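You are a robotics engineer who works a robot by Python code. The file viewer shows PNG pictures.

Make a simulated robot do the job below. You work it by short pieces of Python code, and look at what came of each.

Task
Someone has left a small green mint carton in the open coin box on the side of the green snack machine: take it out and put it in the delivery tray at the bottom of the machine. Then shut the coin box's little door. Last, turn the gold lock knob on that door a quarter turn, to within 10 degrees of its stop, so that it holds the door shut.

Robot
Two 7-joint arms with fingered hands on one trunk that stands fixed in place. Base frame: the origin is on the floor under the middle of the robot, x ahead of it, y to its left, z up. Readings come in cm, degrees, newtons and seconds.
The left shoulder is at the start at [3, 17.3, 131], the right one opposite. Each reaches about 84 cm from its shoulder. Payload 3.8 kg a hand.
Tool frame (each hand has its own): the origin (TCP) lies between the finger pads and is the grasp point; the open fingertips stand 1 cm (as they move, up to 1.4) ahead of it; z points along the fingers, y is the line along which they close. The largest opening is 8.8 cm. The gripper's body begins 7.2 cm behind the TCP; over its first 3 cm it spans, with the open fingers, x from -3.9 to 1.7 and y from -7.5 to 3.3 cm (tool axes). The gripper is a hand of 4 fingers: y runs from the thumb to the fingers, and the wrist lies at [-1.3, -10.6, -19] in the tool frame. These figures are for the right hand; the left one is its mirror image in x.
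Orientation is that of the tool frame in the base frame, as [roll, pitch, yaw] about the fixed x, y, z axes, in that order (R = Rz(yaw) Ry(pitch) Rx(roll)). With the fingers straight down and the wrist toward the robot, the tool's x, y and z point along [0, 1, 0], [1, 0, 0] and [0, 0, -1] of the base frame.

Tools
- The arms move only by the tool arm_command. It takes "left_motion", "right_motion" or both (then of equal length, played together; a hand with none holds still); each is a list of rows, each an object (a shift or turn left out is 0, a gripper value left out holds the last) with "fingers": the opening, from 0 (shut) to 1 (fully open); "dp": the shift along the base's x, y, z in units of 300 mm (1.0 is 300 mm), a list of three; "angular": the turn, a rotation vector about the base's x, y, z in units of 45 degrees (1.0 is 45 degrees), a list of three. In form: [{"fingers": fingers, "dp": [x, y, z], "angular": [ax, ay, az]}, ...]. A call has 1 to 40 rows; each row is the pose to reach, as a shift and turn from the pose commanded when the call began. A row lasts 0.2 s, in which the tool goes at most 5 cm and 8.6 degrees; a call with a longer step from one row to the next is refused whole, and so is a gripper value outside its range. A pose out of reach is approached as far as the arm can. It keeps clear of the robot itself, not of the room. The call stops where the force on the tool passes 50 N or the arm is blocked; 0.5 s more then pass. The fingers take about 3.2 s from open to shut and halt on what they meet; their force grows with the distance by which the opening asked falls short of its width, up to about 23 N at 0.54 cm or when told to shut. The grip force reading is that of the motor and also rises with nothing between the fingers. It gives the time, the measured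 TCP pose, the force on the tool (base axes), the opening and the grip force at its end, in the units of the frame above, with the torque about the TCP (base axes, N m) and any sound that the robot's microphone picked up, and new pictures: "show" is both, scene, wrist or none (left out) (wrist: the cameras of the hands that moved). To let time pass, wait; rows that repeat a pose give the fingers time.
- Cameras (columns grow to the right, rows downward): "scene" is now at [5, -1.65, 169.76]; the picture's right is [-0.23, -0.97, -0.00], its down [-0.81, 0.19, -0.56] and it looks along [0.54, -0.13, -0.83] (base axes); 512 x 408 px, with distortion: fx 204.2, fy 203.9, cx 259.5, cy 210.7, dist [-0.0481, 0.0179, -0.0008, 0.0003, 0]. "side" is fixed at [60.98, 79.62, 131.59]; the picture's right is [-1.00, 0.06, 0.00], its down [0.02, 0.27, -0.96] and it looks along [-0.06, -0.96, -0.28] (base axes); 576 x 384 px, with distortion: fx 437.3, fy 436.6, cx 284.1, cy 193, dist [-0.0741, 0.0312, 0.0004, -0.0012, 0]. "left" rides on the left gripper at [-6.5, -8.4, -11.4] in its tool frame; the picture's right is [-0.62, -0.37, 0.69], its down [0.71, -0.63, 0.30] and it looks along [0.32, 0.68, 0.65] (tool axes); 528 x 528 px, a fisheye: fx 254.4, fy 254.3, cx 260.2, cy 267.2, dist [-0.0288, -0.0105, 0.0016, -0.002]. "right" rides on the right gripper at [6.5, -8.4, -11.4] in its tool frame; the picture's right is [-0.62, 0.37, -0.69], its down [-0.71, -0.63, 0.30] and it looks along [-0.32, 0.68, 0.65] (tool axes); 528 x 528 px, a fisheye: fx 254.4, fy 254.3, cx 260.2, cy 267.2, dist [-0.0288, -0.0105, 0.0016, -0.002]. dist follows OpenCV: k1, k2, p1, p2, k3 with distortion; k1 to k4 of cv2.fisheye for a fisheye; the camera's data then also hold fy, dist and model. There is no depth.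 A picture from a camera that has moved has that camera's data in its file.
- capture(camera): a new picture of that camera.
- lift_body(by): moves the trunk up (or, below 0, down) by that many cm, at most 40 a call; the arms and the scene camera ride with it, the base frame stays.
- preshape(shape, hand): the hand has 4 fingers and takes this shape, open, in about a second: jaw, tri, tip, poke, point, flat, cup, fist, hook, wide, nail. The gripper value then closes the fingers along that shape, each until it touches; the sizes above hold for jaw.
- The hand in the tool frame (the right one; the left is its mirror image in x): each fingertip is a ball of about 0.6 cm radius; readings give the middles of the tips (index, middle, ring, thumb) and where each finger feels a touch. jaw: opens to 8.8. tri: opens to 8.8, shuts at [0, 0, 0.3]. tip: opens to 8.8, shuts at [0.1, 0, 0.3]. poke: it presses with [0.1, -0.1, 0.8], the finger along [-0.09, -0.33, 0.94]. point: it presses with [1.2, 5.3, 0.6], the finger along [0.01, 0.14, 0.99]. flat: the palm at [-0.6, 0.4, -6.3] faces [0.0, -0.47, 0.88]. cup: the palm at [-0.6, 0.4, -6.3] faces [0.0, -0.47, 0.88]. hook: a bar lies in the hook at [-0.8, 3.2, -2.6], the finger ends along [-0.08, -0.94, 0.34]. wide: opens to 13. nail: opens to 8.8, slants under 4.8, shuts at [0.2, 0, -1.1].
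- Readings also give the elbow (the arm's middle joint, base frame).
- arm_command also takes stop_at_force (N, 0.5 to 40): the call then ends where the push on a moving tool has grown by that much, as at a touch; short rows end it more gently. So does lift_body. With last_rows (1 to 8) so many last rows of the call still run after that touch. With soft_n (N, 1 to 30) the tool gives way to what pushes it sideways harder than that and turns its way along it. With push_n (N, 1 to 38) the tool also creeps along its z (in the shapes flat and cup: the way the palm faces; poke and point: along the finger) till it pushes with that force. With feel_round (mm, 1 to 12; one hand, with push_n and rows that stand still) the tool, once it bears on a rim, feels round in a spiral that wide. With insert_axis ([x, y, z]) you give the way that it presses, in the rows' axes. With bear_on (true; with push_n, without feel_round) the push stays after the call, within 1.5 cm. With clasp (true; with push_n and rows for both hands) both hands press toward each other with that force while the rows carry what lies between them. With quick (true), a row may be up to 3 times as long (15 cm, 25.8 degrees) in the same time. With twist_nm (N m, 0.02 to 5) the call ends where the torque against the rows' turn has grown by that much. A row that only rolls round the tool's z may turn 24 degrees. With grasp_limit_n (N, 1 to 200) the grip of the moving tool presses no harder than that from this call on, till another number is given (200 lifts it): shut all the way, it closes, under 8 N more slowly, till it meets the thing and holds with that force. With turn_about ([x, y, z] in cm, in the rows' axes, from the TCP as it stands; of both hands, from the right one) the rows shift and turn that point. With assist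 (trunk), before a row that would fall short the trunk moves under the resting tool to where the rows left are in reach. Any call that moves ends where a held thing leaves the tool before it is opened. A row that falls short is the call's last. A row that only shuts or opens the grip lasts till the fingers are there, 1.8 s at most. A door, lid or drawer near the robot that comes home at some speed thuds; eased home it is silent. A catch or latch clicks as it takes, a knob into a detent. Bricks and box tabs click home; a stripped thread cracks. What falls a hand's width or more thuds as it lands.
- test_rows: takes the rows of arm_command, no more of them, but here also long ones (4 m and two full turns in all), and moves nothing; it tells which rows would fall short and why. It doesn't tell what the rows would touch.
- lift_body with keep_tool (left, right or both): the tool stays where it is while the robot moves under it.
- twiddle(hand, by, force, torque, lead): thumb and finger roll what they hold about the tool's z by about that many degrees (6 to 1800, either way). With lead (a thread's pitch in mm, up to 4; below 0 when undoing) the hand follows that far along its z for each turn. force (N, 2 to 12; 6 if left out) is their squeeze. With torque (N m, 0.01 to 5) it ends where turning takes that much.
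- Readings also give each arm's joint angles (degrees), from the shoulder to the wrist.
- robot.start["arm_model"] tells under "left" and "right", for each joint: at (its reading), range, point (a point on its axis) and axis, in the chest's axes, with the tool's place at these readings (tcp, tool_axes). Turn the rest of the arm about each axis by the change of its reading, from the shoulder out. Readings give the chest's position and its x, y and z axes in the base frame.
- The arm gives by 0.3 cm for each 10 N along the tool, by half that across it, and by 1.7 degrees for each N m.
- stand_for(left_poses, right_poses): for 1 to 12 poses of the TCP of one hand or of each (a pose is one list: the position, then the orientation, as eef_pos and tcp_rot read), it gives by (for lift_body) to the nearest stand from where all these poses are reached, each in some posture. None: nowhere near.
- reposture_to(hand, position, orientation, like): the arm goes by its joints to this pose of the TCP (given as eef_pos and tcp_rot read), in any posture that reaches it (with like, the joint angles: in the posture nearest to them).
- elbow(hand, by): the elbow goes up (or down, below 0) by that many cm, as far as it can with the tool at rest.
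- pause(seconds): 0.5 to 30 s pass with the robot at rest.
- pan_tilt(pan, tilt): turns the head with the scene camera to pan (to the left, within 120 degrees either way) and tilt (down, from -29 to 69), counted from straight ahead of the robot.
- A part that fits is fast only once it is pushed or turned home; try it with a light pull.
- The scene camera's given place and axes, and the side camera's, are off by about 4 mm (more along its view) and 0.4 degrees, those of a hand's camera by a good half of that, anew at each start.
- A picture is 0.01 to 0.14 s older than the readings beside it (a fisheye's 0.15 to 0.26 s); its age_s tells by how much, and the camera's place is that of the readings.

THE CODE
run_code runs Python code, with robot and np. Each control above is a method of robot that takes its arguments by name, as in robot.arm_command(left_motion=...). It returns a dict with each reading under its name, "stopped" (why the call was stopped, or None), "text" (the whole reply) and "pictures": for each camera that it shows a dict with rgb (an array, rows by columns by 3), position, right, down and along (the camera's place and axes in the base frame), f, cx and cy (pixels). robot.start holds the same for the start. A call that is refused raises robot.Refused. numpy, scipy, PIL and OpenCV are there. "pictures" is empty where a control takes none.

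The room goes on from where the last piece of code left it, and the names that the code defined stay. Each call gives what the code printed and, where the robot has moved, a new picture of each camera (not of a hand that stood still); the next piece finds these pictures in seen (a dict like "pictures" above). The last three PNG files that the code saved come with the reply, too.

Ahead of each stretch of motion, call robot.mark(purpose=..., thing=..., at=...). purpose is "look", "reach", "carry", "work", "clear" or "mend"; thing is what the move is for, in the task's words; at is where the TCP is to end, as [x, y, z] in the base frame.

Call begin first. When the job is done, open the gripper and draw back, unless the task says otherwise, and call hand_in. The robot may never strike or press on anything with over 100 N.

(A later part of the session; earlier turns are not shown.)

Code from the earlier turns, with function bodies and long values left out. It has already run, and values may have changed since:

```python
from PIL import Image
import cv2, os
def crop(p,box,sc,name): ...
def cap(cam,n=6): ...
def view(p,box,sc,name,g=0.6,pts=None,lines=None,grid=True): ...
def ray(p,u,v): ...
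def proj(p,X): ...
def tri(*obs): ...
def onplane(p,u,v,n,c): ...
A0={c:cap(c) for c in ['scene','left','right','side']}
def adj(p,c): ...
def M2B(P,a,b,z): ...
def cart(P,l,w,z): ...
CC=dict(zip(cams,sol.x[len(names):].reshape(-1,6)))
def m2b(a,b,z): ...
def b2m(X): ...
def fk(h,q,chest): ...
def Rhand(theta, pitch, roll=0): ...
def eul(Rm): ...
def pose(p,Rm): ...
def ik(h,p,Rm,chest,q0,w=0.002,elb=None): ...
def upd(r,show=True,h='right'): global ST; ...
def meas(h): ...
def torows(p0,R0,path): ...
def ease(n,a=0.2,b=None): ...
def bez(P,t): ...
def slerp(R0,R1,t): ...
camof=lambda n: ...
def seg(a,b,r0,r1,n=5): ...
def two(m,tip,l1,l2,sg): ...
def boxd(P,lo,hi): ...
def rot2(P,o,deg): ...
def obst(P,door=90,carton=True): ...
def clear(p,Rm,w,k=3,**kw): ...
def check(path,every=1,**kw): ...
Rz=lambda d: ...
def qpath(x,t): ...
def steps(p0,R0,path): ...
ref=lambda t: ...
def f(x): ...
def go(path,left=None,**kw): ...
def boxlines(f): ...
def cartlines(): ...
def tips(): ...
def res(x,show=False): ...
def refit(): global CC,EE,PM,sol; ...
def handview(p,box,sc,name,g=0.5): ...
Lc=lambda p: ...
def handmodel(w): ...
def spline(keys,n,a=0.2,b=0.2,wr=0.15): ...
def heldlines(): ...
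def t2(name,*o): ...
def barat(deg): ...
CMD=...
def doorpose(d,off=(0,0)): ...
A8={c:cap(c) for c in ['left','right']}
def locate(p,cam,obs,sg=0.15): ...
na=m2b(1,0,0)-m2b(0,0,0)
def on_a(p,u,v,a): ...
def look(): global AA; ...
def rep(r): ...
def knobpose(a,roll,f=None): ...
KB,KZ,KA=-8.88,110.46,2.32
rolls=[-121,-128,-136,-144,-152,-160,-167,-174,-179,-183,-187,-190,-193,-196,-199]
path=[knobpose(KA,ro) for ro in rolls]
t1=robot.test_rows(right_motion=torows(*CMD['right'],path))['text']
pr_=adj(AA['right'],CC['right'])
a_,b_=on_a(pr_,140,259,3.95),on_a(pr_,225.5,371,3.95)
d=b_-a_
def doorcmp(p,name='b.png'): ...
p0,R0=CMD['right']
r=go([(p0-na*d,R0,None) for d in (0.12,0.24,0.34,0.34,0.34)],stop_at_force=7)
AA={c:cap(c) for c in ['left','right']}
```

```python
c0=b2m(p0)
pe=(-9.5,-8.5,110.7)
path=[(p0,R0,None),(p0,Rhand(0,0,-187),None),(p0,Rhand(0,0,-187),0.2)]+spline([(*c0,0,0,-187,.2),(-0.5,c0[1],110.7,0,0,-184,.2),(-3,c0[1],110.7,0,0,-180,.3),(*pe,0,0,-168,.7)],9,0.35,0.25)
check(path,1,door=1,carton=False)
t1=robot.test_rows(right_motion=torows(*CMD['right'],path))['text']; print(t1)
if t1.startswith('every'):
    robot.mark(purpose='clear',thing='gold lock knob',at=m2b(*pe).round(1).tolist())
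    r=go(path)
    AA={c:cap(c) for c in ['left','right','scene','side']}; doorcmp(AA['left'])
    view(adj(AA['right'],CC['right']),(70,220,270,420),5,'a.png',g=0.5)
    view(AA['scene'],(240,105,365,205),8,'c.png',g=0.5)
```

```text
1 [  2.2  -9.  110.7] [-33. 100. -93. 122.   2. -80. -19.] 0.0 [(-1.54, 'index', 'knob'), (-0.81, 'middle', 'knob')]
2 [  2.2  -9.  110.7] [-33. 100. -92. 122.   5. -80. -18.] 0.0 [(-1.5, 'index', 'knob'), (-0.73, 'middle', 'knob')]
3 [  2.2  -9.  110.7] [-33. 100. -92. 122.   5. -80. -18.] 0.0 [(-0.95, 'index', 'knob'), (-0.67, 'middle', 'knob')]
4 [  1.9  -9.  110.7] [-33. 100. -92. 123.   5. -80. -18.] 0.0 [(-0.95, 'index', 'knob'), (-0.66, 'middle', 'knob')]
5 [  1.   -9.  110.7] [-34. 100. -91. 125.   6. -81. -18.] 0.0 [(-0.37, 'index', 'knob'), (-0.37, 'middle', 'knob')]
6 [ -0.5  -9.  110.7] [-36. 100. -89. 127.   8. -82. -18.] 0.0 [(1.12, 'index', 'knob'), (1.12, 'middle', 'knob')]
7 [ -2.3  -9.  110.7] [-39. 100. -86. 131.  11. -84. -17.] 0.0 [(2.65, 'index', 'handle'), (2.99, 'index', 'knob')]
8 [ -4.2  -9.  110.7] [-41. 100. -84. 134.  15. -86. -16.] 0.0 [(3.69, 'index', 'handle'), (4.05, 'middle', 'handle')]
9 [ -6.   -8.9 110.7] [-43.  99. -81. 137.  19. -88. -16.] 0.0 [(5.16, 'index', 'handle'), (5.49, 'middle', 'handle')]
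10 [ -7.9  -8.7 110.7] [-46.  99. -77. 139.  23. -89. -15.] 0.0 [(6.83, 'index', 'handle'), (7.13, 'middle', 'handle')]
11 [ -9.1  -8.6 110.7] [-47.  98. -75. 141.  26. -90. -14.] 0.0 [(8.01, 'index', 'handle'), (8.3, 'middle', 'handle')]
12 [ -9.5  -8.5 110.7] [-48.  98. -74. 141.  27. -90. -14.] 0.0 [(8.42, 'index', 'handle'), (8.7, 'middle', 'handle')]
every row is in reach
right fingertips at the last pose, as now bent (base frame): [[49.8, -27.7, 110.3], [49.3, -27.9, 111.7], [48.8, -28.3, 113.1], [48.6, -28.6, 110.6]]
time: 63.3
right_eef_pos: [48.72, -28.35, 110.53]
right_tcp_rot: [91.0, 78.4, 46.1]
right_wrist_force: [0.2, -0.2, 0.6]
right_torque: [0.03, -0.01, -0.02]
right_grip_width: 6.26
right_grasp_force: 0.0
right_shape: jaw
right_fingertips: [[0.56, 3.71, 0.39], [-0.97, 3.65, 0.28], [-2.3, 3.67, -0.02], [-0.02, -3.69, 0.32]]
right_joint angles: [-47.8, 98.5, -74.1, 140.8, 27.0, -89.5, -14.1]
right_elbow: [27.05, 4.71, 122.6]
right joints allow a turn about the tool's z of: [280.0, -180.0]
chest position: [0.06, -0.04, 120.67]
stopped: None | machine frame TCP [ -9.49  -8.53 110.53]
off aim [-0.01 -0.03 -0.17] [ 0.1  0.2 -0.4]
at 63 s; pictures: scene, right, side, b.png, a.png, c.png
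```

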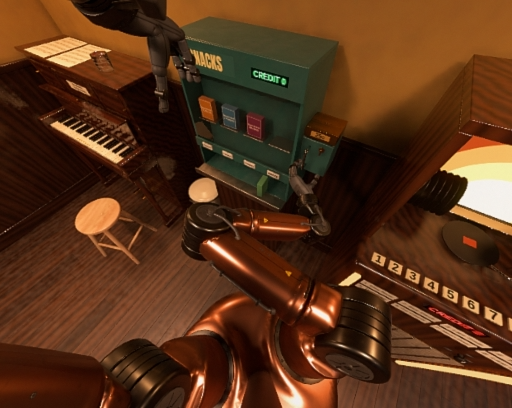

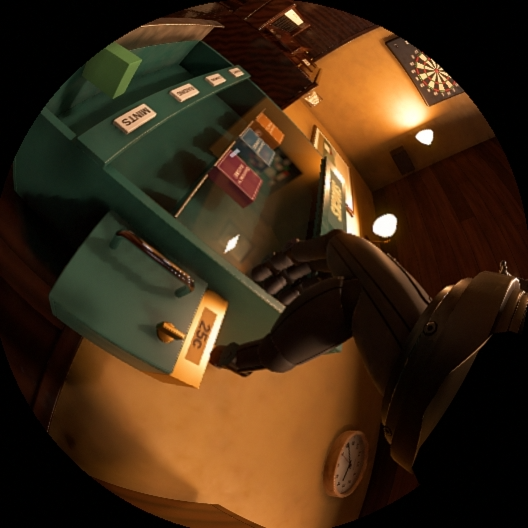

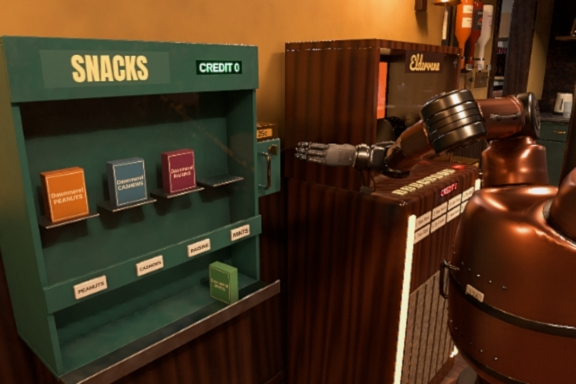

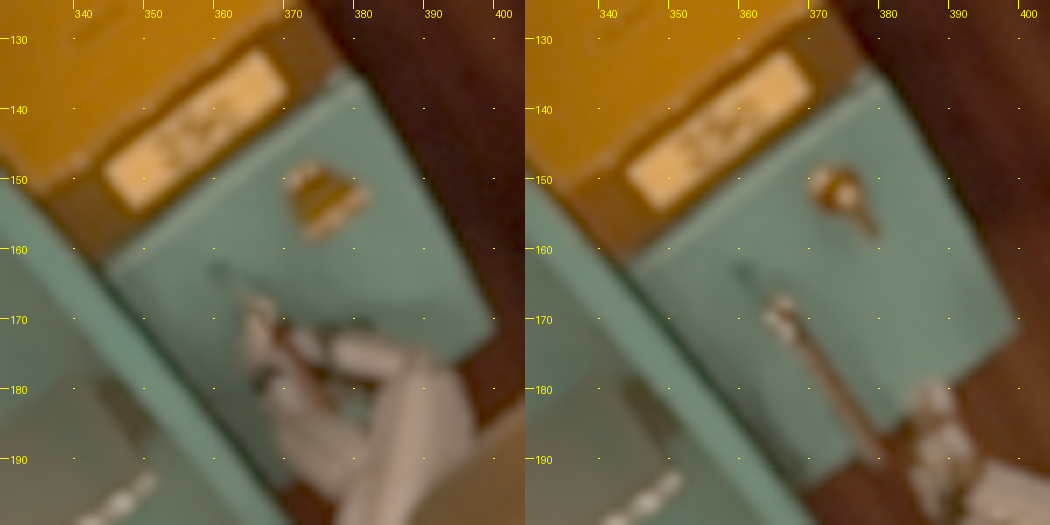

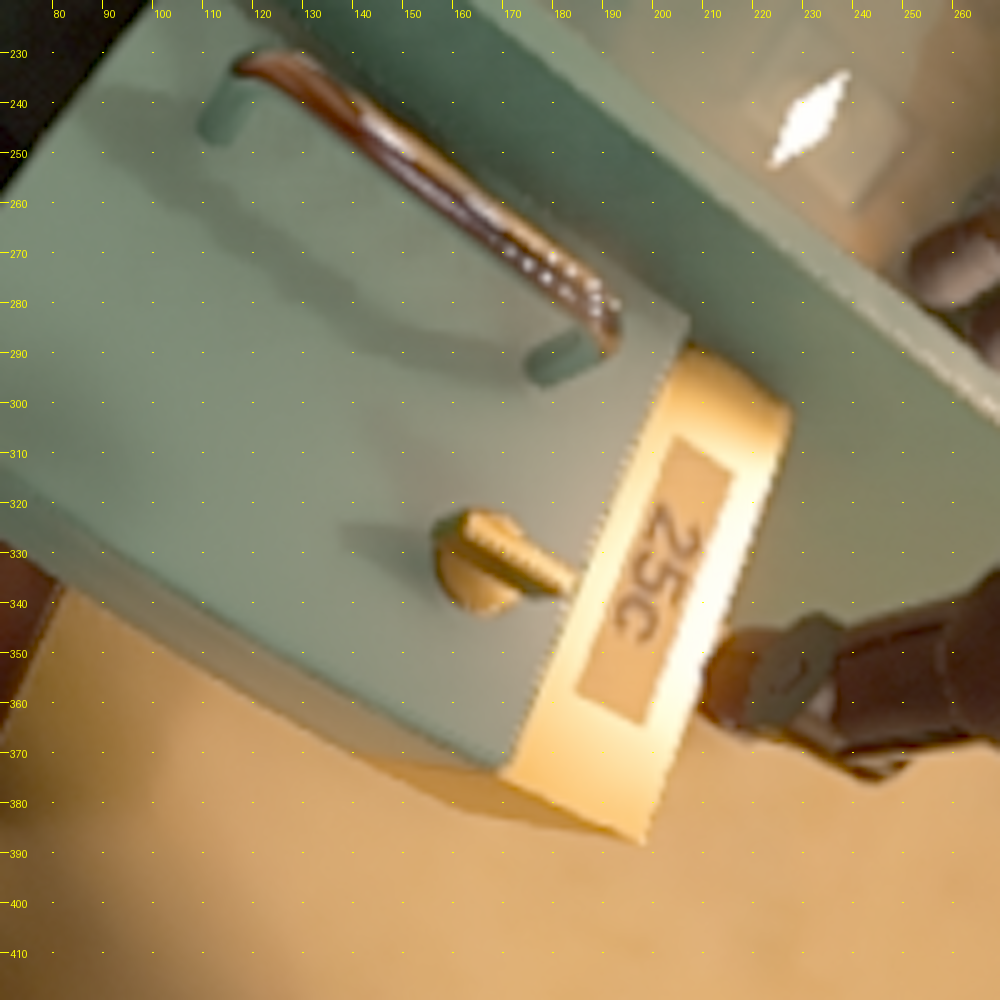

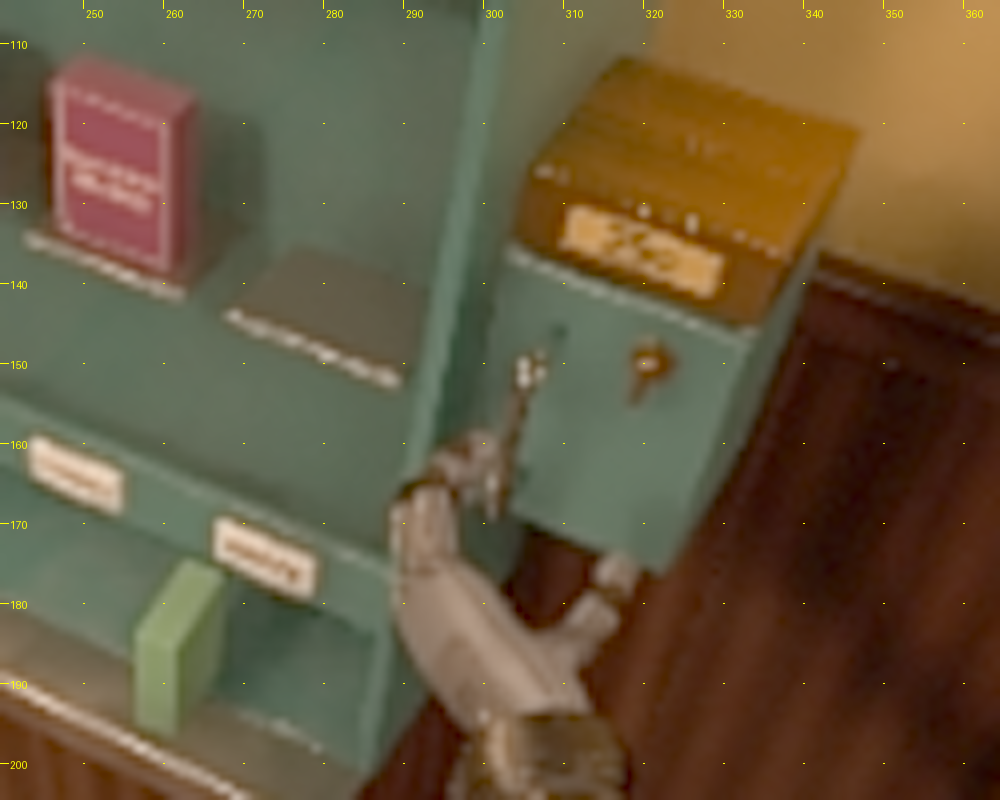

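```python
pr_=adj(AA['right'],CC['right'])
g=AA['right']['rgbf'].mean(2); pts=[]
for u in range(165,181):
    v0=int(round(327+(u-163)*0.62)); col=g[v0-3:v0+4,u]; d=np.clip(-np.diff(col),0,None)**2
    pts.append(on_a(pr_,u,v0-2.5+(d*np.arange(6)).sum()/d.sum(),1.75))
pts=np.array(pts); sl_=np.polyfit(pts[:,2],pts[:,1],1)[0]
print('wing angle from level',90+np.degrees(np.arctan(sl_)))
a_,b_=on_a(pr_,90,326.5,3.95),on_a(pr_,171,371.5,3.95); d=b_-a_; print('door edge',np.degrees(np.arctan2(d[2],-d[1])))
Image.fromarray(np.hstack([A0['side']['rgb'],AA['side']['rgb']])).save('a.png')
```

```text
wing angle from level 90.06663739159875
door edge 91.41736269979343
at 63 s; pictures: a.png
```

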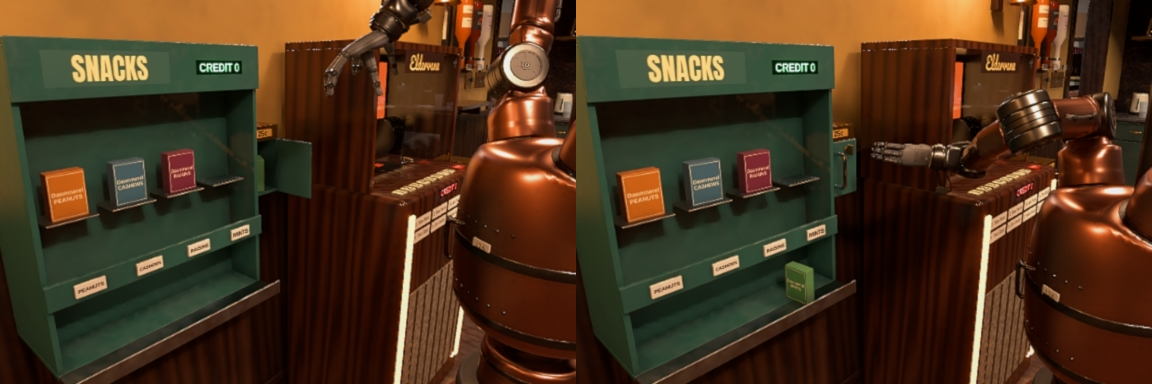

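Request:
hand_in()

```text
Handed in.
```

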